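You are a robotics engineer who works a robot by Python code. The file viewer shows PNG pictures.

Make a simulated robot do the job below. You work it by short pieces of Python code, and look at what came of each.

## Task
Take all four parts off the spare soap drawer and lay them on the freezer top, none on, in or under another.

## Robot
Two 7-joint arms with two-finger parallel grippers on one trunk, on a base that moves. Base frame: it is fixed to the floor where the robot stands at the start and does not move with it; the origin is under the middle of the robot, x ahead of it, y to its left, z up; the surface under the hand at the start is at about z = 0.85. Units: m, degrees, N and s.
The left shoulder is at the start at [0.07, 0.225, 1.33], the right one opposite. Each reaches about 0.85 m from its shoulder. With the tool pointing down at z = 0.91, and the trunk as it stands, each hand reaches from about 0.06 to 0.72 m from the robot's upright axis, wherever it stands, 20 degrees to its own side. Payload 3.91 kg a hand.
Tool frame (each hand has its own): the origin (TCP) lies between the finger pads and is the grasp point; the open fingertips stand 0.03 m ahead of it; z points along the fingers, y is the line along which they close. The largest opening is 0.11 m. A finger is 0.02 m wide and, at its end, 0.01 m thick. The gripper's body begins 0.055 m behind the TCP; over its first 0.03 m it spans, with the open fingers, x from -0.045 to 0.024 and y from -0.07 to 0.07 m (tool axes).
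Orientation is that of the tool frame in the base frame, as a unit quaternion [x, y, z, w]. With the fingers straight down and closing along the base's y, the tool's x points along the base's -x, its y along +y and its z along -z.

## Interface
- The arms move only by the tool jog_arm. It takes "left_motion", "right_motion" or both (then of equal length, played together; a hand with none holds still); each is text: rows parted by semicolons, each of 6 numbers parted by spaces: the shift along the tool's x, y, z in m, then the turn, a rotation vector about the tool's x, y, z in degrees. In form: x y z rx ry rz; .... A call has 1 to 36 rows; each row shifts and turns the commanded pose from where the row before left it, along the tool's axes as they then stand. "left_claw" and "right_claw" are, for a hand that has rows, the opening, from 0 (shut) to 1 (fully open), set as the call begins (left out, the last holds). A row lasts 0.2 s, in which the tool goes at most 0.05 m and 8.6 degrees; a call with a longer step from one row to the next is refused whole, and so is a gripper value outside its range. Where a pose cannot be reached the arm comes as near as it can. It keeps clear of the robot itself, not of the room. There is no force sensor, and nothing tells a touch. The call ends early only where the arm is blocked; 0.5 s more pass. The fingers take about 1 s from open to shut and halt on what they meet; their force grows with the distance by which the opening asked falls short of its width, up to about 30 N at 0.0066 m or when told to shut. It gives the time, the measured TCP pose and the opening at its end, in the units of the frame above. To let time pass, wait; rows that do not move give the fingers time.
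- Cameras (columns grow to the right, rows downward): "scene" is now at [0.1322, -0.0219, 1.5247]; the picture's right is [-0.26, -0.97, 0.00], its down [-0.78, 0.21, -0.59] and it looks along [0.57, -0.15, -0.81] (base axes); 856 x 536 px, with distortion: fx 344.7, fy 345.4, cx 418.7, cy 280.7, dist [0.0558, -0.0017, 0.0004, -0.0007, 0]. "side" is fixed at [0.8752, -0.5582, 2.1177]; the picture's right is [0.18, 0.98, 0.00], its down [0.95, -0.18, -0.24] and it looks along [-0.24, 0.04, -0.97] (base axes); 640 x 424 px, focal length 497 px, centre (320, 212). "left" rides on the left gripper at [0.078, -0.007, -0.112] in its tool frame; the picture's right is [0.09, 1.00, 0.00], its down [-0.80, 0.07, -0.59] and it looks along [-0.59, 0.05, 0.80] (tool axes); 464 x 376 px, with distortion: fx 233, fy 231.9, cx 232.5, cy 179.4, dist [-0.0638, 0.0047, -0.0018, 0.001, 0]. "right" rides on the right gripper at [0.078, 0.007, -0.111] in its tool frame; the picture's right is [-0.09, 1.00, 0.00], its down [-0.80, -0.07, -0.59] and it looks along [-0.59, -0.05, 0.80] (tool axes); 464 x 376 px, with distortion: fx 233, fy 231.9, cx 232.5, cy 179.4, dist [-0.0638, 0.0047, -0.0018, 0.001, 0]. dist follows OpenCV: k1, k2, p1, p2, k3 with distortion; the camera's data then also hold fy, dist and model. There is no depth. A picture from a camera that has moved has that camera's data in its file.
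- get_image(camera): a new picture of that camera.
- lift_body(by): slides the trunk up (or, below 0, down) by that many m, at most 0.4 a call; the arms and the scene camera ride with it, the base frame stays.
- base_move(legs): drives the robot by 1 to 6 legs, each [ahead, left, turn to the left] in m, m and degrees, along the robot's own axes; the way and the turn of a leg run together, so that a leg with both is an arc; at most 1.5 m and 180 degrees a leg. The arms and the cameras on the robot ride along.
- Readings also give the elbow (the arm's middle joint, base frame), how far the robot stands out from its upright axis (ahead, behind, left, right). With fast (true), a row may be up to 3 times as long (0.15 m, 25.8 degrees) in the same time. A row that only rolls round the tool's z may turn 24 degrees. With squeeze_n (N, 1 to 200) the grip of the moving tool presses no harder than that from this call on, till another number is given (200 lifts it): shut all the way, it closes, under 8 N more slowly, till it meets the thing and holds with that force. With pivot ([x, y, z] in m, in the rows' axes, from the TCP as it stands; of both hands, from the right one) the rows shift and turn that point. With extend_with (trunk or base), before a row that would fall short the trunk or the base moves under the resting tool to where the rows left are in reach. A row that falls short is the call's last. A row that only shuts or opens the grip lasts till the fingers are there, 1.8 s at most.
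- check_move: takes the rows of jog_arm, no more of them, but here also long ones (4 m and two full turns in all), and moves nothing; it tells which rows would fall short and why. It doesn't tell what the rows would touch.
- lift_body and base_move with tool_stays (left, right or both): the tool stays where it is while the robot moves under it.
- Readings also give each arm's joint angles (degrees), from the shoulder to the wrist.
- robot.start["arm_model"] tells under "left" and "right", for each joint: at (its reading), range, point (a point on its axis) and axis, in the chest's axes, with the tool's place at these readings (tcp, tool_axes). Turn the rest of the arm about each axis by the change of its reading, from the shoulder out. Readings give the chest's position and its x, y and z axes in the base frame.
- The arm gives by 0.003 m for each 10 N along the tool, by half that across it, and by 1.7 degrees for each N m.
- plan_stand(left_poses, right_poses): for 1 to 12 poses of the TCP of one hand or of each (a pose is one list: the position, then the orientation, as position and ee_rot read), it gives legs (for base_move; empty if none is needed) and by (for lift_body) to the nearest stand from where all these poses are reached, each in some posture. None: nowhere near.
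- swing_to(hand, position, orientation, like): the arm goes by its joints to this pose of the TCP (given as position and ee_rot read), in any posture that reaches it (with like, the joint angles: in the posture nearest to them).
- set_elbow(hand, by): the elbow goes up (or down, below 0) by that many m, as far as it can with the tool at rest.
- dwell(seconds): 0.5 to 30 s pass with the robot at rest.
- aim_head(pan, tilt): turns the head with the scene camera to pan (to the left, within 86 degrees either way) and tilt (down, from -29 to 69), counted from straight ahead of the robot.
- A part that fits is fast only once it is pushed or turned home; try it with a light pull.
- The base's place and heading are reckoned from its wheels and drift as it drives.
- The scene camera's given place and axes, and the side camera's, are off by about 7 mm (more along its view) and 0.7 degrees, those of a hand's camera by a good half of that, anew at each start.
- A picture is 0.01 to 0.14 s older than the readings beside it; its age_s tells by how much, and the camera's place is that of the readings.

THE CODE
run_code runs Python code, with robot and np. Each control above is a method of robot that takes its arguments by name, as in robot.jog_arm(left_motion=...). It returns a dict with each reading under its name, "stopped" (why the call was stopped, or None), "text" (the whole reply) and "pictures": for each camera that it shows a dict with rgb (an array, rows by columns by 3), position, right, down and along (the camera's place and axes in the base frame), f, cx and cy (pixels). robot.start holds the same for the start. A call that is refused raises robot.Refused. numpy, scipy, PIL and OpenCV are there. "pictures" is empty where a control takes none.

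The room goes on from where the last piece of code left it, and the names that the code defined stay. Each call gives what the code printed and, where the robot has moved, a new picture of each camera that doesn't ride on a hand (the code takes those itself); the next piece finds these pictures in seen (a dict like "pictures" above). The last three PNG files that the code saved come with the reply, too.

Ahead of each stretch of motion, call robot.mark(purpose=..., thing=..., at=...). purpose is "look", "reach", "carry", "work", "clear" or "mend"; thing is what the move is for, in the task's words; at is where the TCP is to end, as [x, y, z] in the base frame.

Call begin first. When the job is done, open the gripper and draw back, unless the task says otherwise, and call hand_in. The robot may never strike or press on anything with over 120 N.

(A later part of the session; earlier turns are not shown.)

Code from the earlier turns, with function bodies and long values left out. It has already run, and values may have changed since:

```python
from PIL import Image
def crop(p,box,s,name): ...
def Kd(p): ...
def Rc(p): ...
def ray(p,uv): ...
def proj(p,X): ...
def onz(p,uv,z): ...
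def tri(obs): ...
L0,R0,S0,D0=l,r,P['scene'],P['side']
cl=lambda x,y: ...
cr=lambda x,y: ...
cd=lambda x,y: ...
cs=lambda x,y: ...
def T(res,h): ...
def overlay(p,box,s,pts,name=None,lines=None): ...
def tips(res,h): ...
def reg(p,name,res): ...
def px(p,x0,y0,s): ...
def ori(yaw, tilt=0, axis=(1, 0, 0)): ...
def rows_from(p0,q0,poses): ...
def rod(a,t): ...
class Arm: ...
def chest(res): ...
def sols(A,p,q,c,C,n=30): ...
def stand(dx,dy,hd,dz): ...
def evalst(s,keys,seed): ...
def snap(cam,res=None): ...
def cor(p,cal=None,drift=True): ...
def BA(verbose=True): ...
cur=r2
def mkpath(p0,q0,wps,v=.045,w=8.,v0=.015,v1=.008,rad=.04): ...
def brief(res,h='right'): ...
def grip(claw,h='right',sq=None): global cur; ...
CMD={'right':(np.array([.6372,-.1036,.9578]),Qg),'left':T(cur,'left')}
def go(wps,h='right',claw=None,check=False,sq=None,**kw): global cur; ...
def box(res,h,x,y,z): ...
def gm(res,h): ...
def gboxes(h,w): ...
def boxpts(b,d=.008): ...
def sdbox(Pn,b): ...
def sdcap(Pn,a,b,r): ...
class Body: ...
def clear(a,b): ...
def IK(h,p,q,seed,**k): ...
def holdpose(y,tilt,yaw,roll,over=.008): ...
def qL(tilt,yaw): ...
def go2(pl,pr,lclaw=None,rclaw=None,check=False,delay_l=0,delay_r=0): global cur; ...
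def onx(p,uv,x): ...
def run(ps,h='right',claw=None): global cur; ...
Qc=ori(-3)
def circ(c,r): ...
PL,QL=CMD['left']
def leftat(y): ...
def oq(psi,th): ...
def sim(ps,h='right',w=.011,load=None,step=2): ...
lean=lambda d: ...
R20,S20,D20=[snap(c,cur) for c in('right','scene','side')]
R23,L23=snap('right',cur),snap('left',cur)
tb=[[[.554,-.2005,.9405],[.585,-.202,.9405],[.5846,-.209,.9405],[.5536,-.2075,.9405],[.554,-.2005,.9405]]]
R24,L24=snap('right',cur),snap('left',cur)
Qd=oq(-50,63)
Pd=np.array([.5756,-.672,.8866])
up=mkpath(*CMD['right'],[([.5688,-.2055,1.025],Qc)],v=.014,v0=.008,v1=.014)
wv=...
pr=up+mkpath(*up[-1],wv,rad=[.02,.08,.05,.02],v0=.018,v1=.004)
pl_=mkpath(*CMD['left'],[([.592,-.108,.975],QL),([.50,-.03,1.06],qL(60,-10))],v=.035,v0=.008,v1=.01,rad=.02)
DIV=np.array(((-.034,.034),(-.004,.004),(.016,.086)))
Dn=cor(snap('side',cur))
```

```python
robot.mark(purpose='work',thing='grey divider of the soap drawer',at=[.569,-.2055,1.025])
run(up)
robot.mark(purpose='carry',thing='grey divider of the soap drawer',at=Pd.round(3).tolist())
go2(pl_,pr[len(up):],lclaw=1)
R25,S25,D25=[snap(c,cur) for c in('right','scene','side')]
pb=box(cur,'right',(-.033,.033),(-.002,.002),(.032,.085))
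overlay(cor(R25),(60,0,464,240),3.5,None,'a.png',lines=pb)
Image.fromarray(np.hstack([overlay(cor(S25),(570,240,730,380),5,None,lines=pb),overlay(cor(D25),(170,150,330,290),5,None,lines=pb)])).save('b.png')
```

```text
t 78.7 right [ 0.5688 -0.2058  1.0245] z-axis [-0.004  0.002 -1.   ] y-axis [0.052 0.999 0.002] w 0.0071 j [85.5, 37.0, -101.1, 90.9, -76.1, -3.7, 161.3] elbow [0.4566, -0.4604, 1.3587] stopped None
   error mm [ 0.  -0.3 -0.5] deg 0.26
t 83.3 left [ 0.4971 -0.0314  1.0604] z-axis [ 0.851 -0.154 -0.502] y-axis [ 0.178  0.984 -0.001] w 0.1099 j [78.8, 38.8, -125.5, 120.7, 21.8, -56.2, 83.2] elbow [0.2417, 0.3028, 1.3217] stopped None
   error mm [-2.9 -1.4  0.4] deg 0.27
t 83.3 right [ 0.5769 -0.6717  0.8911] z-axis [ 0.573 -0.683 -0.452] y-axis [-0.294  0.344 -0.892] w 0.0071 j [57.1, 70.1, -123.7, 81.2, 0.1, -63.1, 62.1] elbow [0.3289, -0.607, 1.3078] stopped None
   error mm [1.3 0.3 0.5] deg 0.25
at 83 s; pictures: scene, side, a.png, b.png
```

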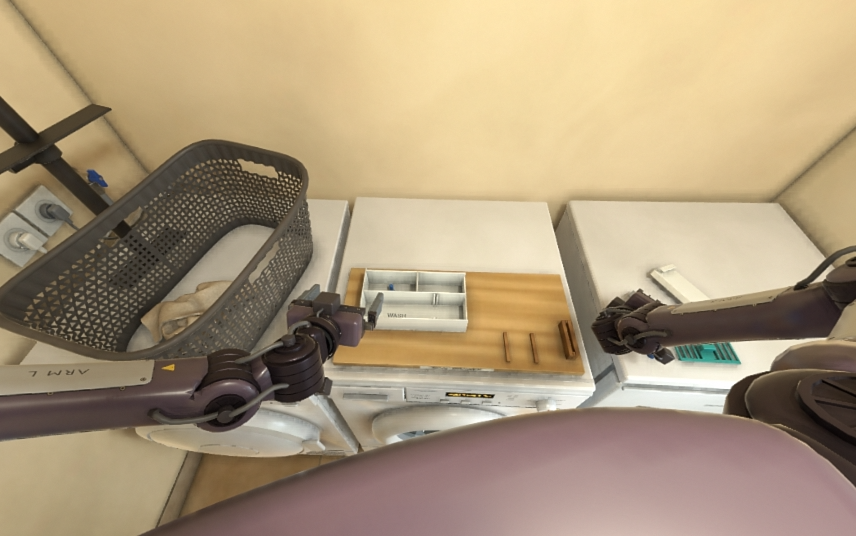

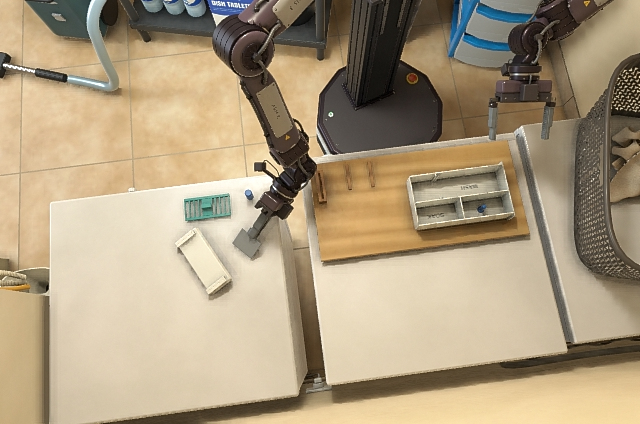

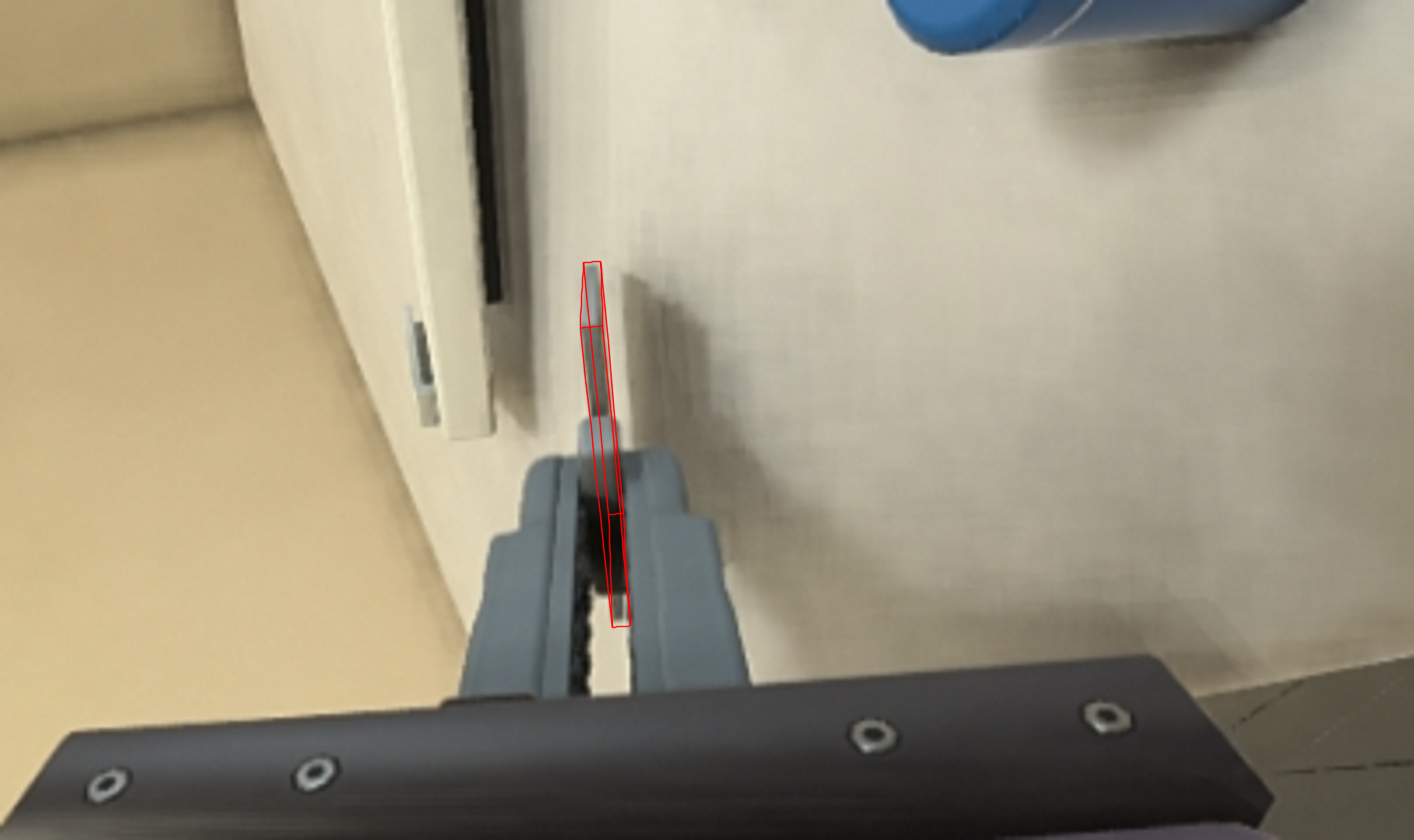

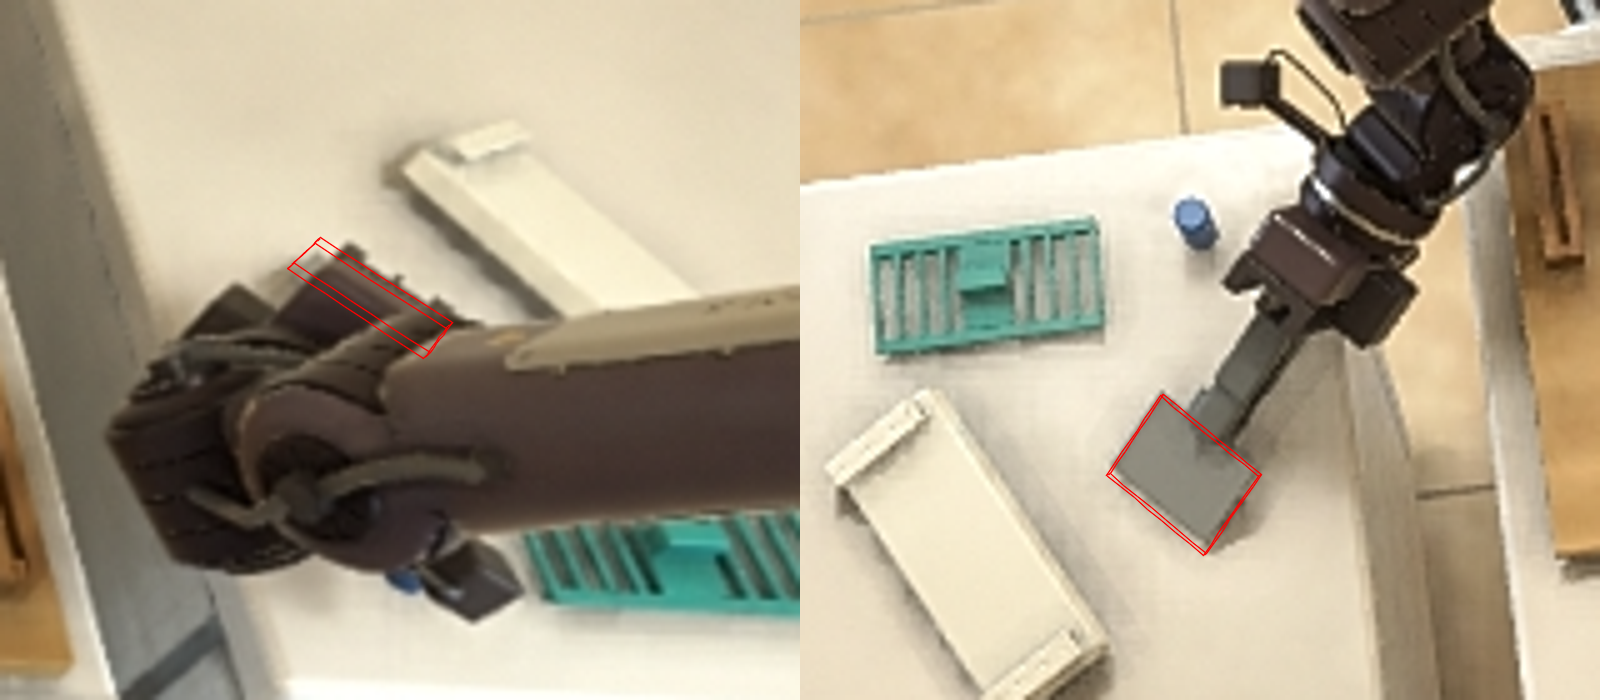

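```python
go([([.5756,-.672,.8857],Qd)],v=.004,v0=.004,v1=.002)
robot.mark(purpose='clear',thing='grey divider of the soap drawer',at=[.50,-.60,1.03])
grip(.31)
R26=snap('right',cur); overlay(cor(R26),(100,0,400,220),4,None,'a.png')
u=np.array([np.cos(np.radians(-50)),np.sin(np.radians(-50)),0]); p0=CMD['right'][0]
pw=mkpath(*CMD['right'],[(p0-u*.03+[0,0,.002],Qd)],v=.012,v0=.008,v1=.012)
pe=mkpath(*pw[-1],[(p0-u*.045+[0,0,.05],Qd),([.53,-.58,1.04],oq(-50,50))],v=.04,v0=.02,v1=.01,rad=.02)
print(robot.check_move(right_motion=rows_from(*CMD['right'],pw+pe))['text'])
```

```text
t 84.2 right [ 0.5758 -0.6708  0.886 ] z-axis [ 0.571 -0.683 -0.455] y-axis [-0.296  0.346 -0.89 ] w 0.0071 j [56.3, 69.2, -123.4, 80.3, 0.0, -63.1, 62.7] elbow [0.3299, -0.6048, 1.3059] stopped None
   error mm [0.2 1.2 0.3] deg 0.25
t 84.9 right [ 0.576  -0.6713  0.8855] z-axis [ 0.571 -0.683 -0.455] y-axis [-0.296  0.346 -0.89 ] w 0.0337 j [56.2, 69.2, -123.3, 80.2, -0.1, -62.9, 62.7] elbow [0.3297, -0.6034, 1.3044] stopped None
every row is in reach
at 85 s; pictures: scene, side, a.png
```

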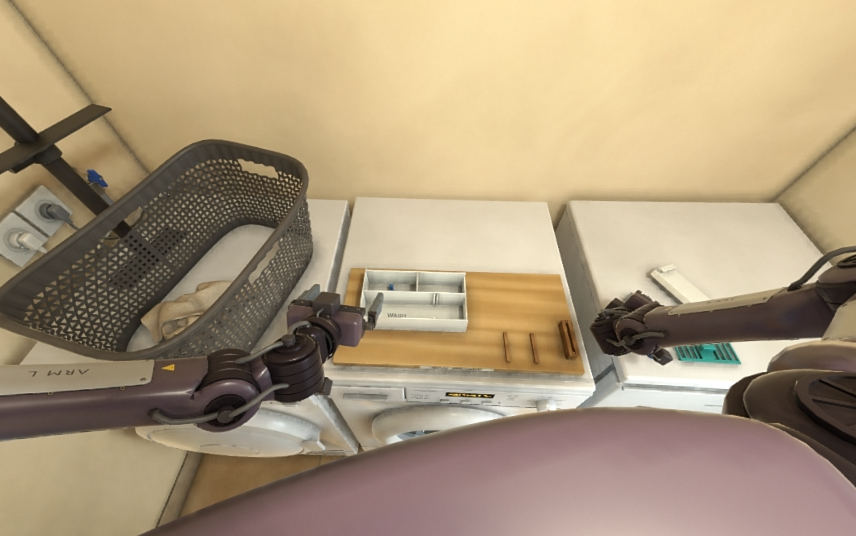

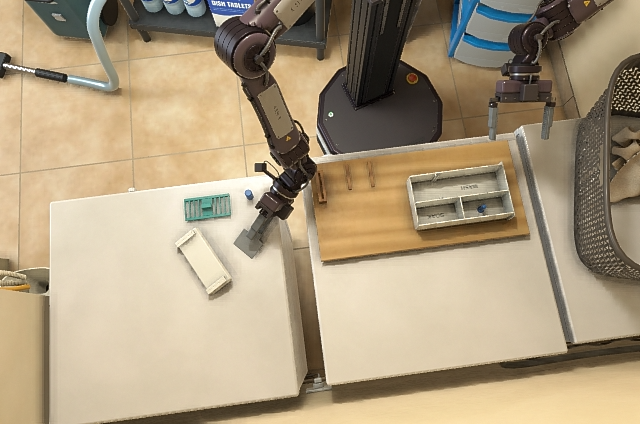

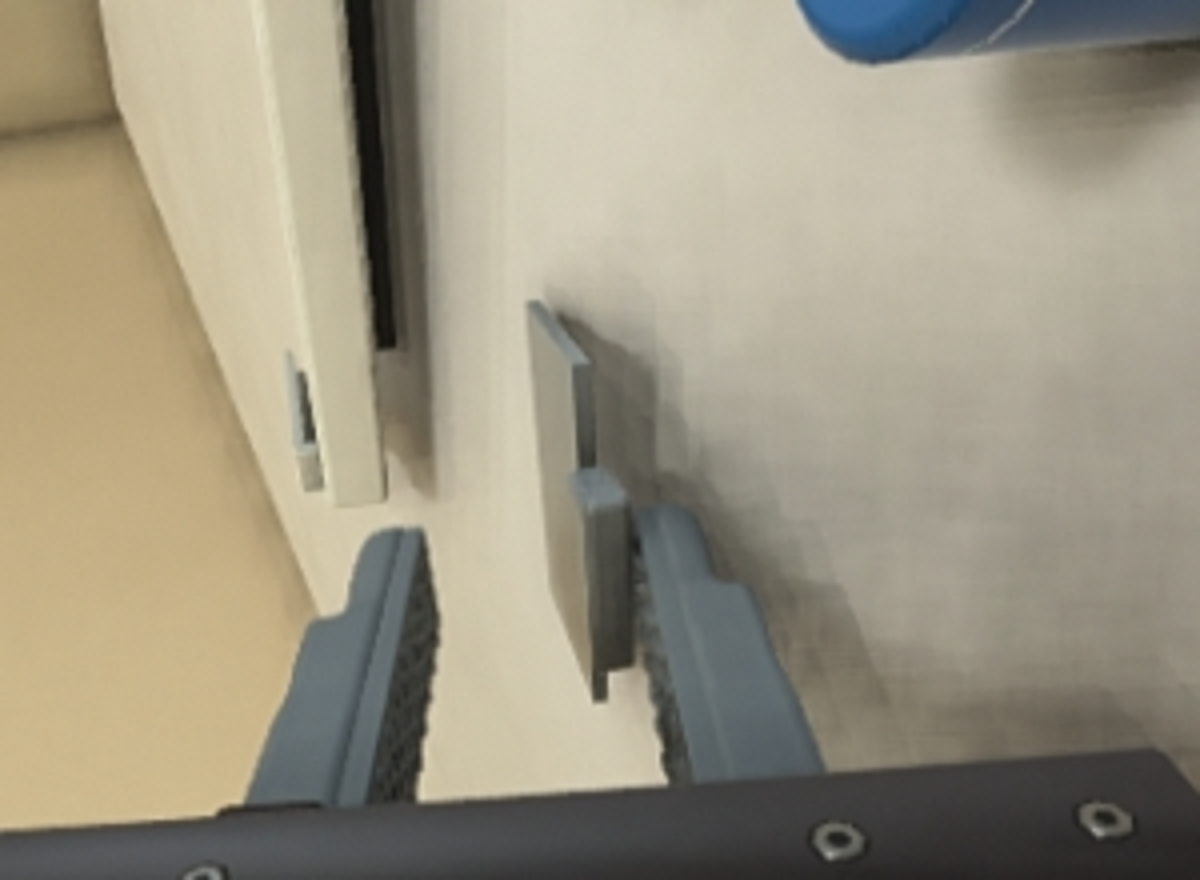

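```python
run(pw)
R27=snap('right',cur); overlay(cor(R27),(100,0,400,220),4,None,'a.png')
```

```text
t 85.9 right [ 0.554  -0.648   0.8899] z-axis [ 0.569 -0.683 -0.458] y-axis [-0.297  0.348 -0.889] w 0.0337 j [56.4, 70.2, -124.1, 85.9, 1.7, -67.7, 61.6] elbow [0.3277, -0.6083, 1.3052] stopped None
   error mm [-2.3  1.   2.2] deg 0.38
at 86 s; pictures: scene, side, a.png
```

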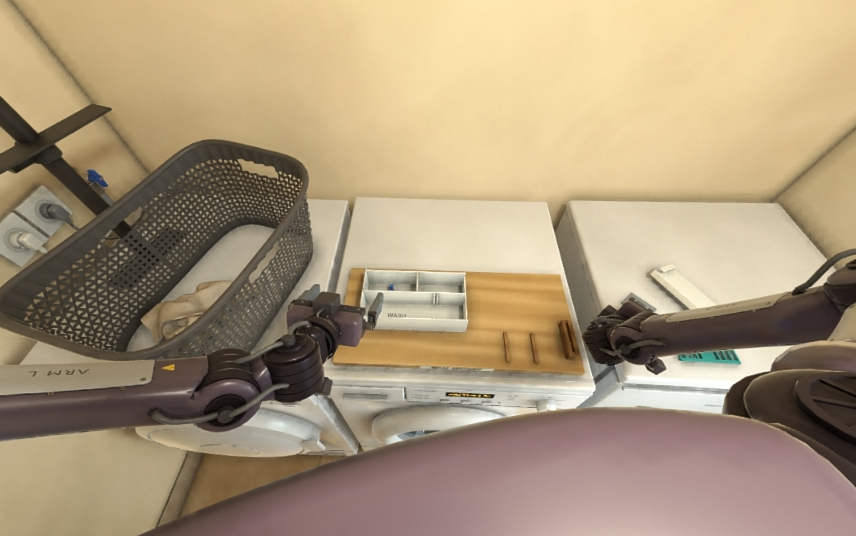

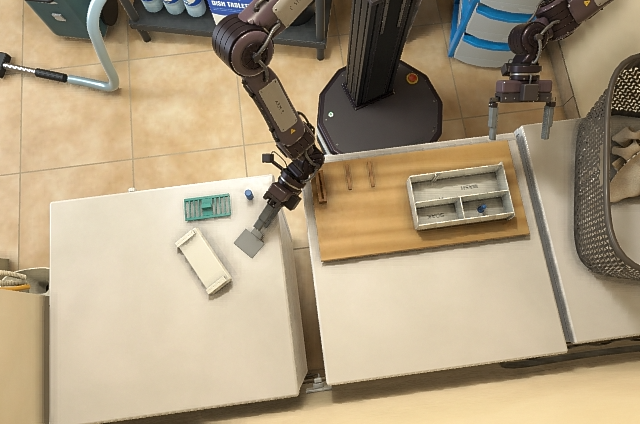

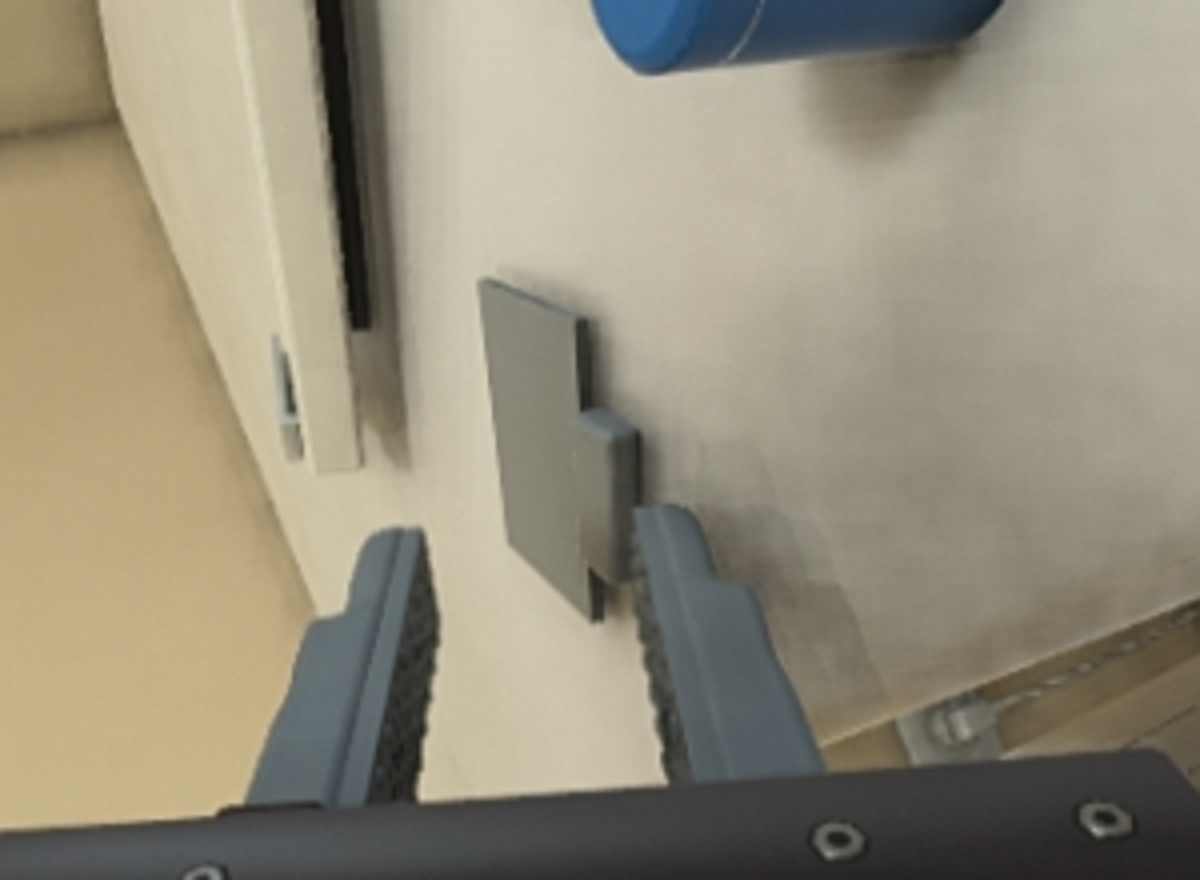

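```python
go([(p0-u*.035+[0,0,.045],Qd)],v=.03,v0=.015,v1=.03)
go([([.52,-.56,1.05],oq(-50,55))],claw=1,v=.04,v0=.03,v1=.01)
R28,S28,D28,L28=[snap(c,cur) for c in('right','scene','side','left')]
crop(D28,(150,150,310,310),6,'a.png')
Image.fromarray(np.vstack([overlay(D0,(290,125,550,280),4,None),overlay(D28,(290,125,550,280),4,None)])).save('b.png')
crop(R28,(0,0,464,260),3,'c.png')
```

```text
t 87.1 right [ 0.5533 -0.6444  0.9326] z-axis [ 0.569 -0.683 -0.458] y-axis [-0.297  0.348 -0.889] w 0.0337 j [62.7, 77.7, -125.9, 95.3, 4.8, -69.8, 53.5] elbow [0.3054, -0.6296, 1.3337] stopped None
   error mm [0.2 0.8 1.9] deg 0.38
t 88.8 right [ 0.5205 -0.5604  1.052 ] z-axis [ 0.531 -0.627 -0.57 ] y-axis [-0.367  0.436 -0.822] w 0.1099 j [67.1, 83.0, -98.9, 120.2, -83.3, -71.8, 113.6] elbow [0.2906, -0.6344, 1.354] stopped None
   error mm [ 0.5 -0.4  2. ] deg 0.33
at 89 s; pictures: scene, side, a.png, b.png, c.png
```

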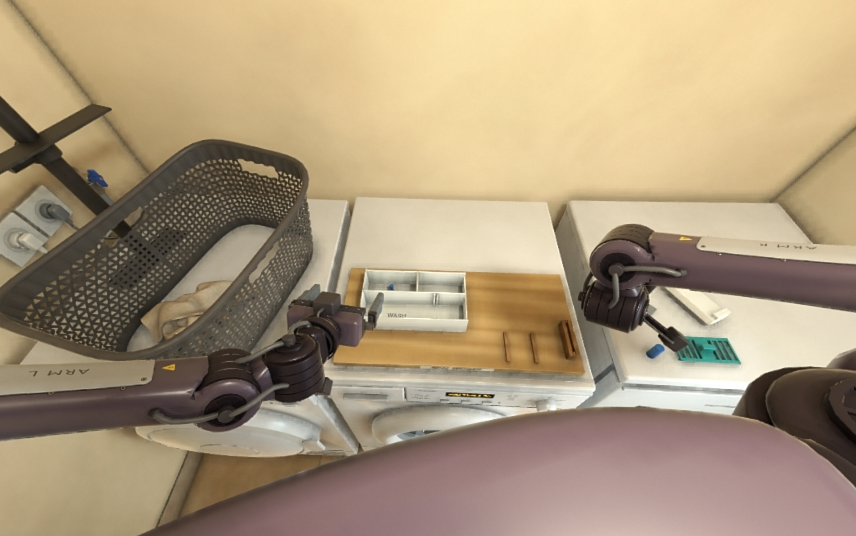

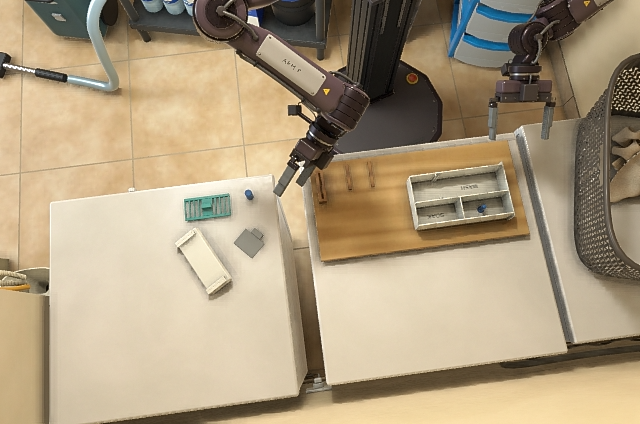

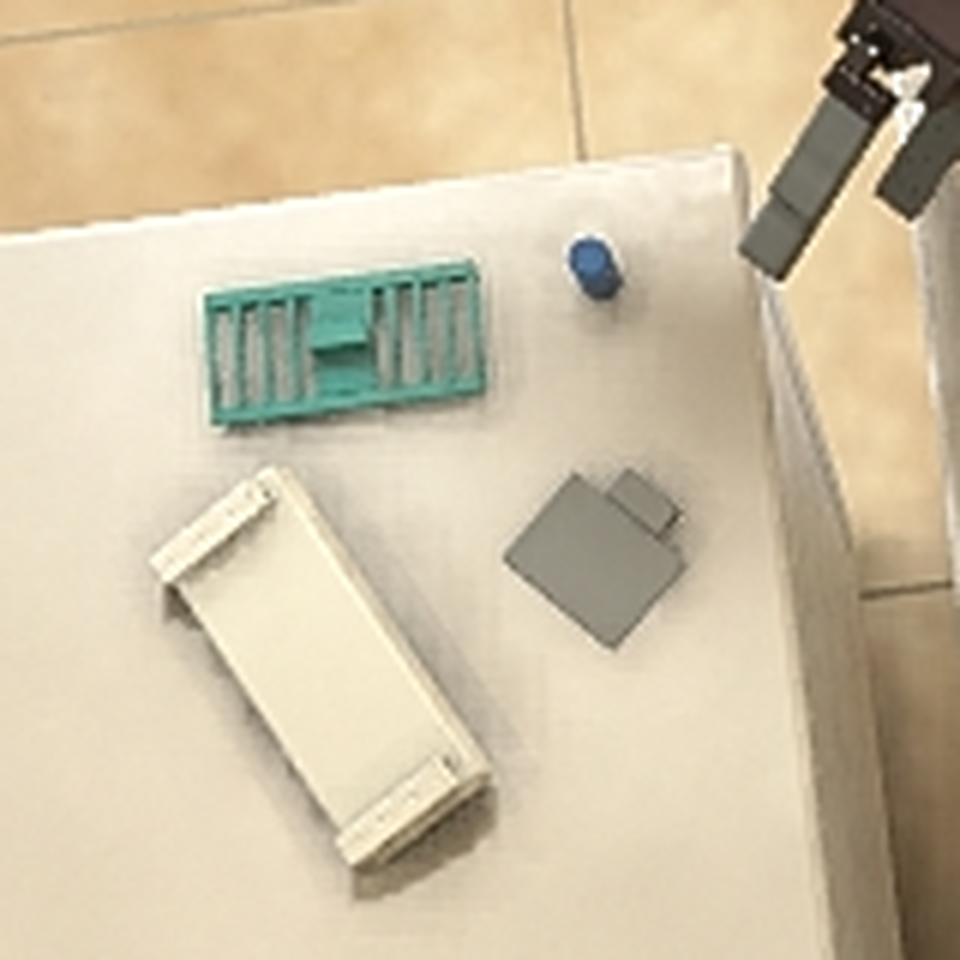

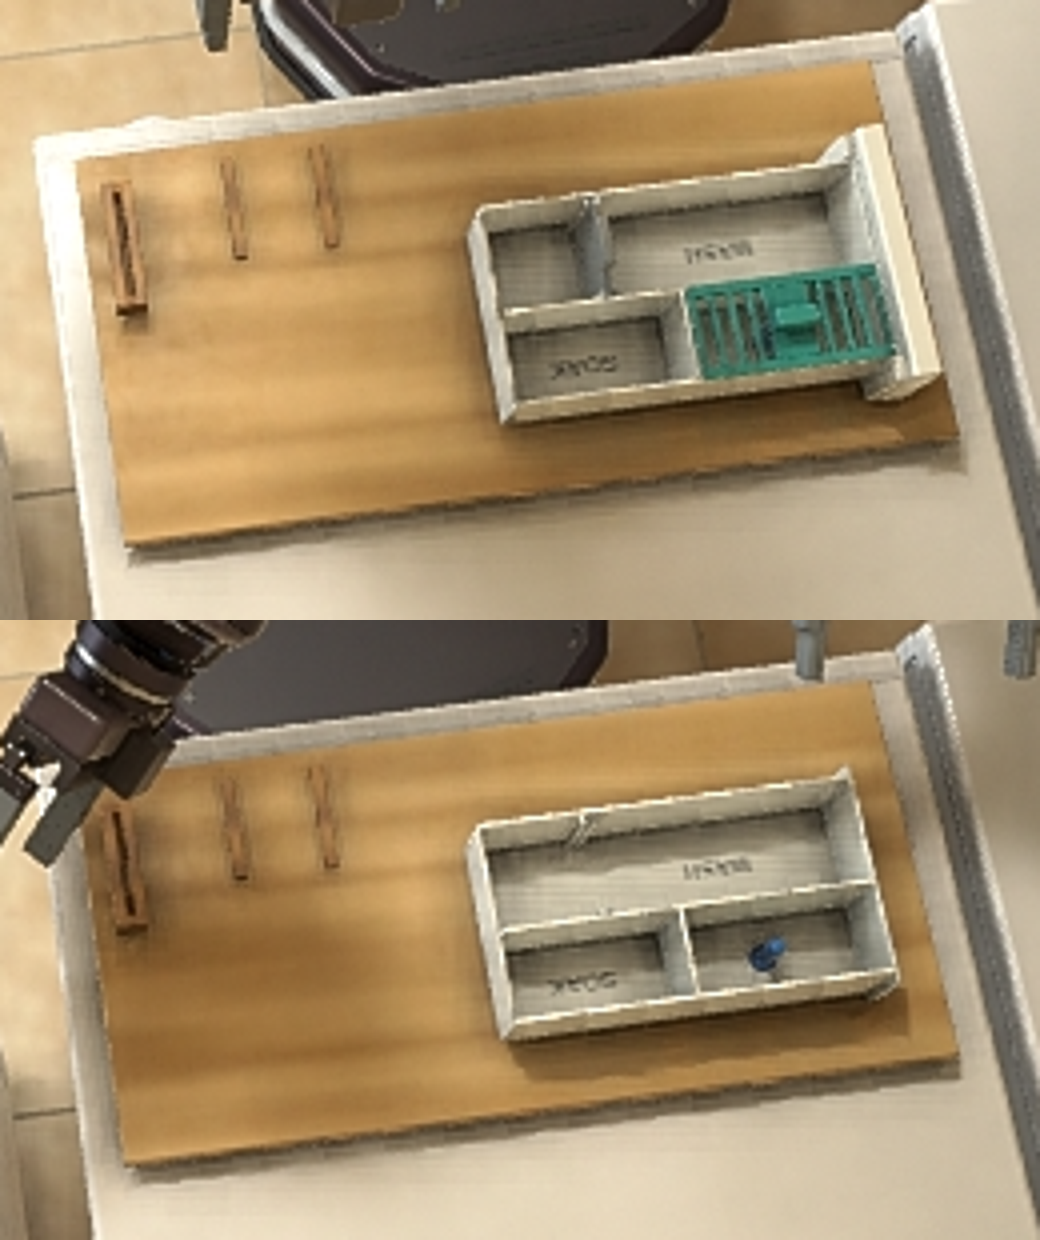

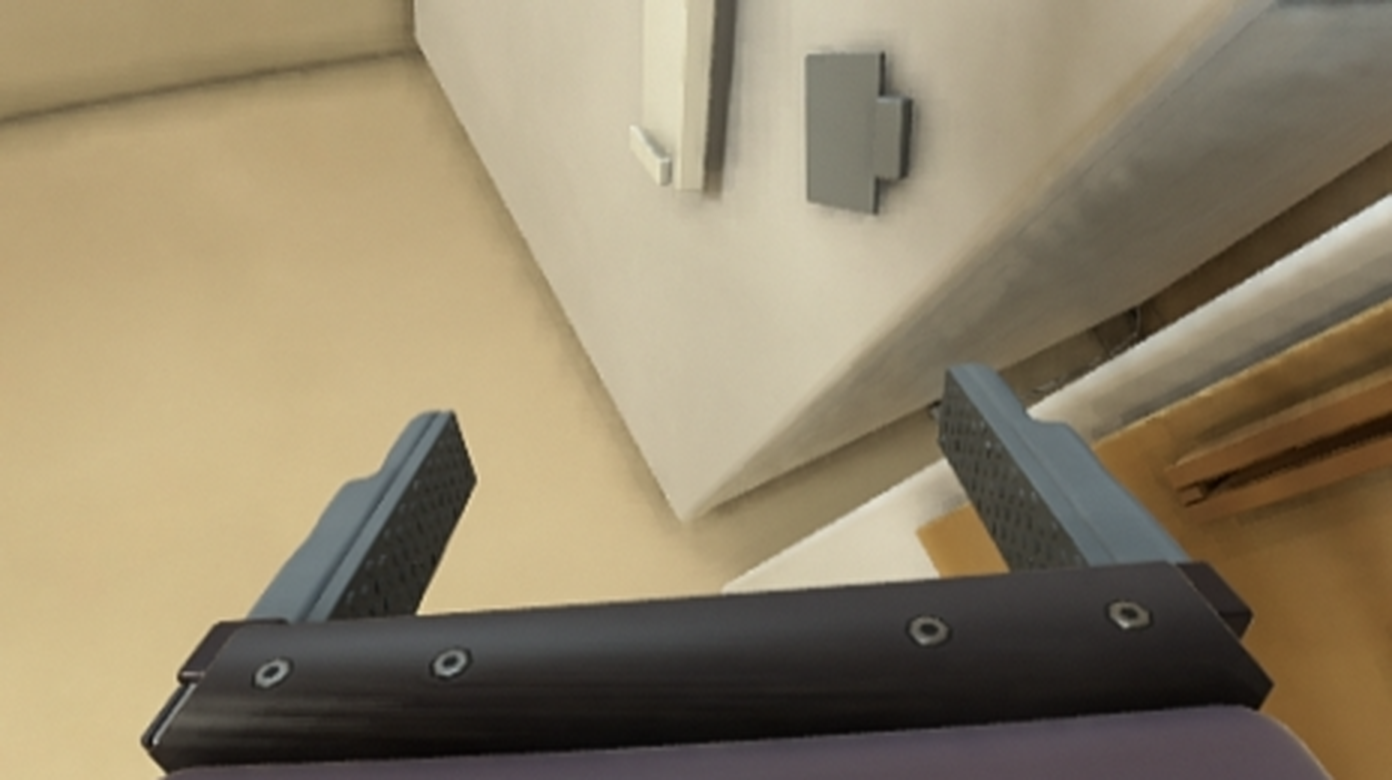

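Request:
hand_in()

```text
Handed in.
```

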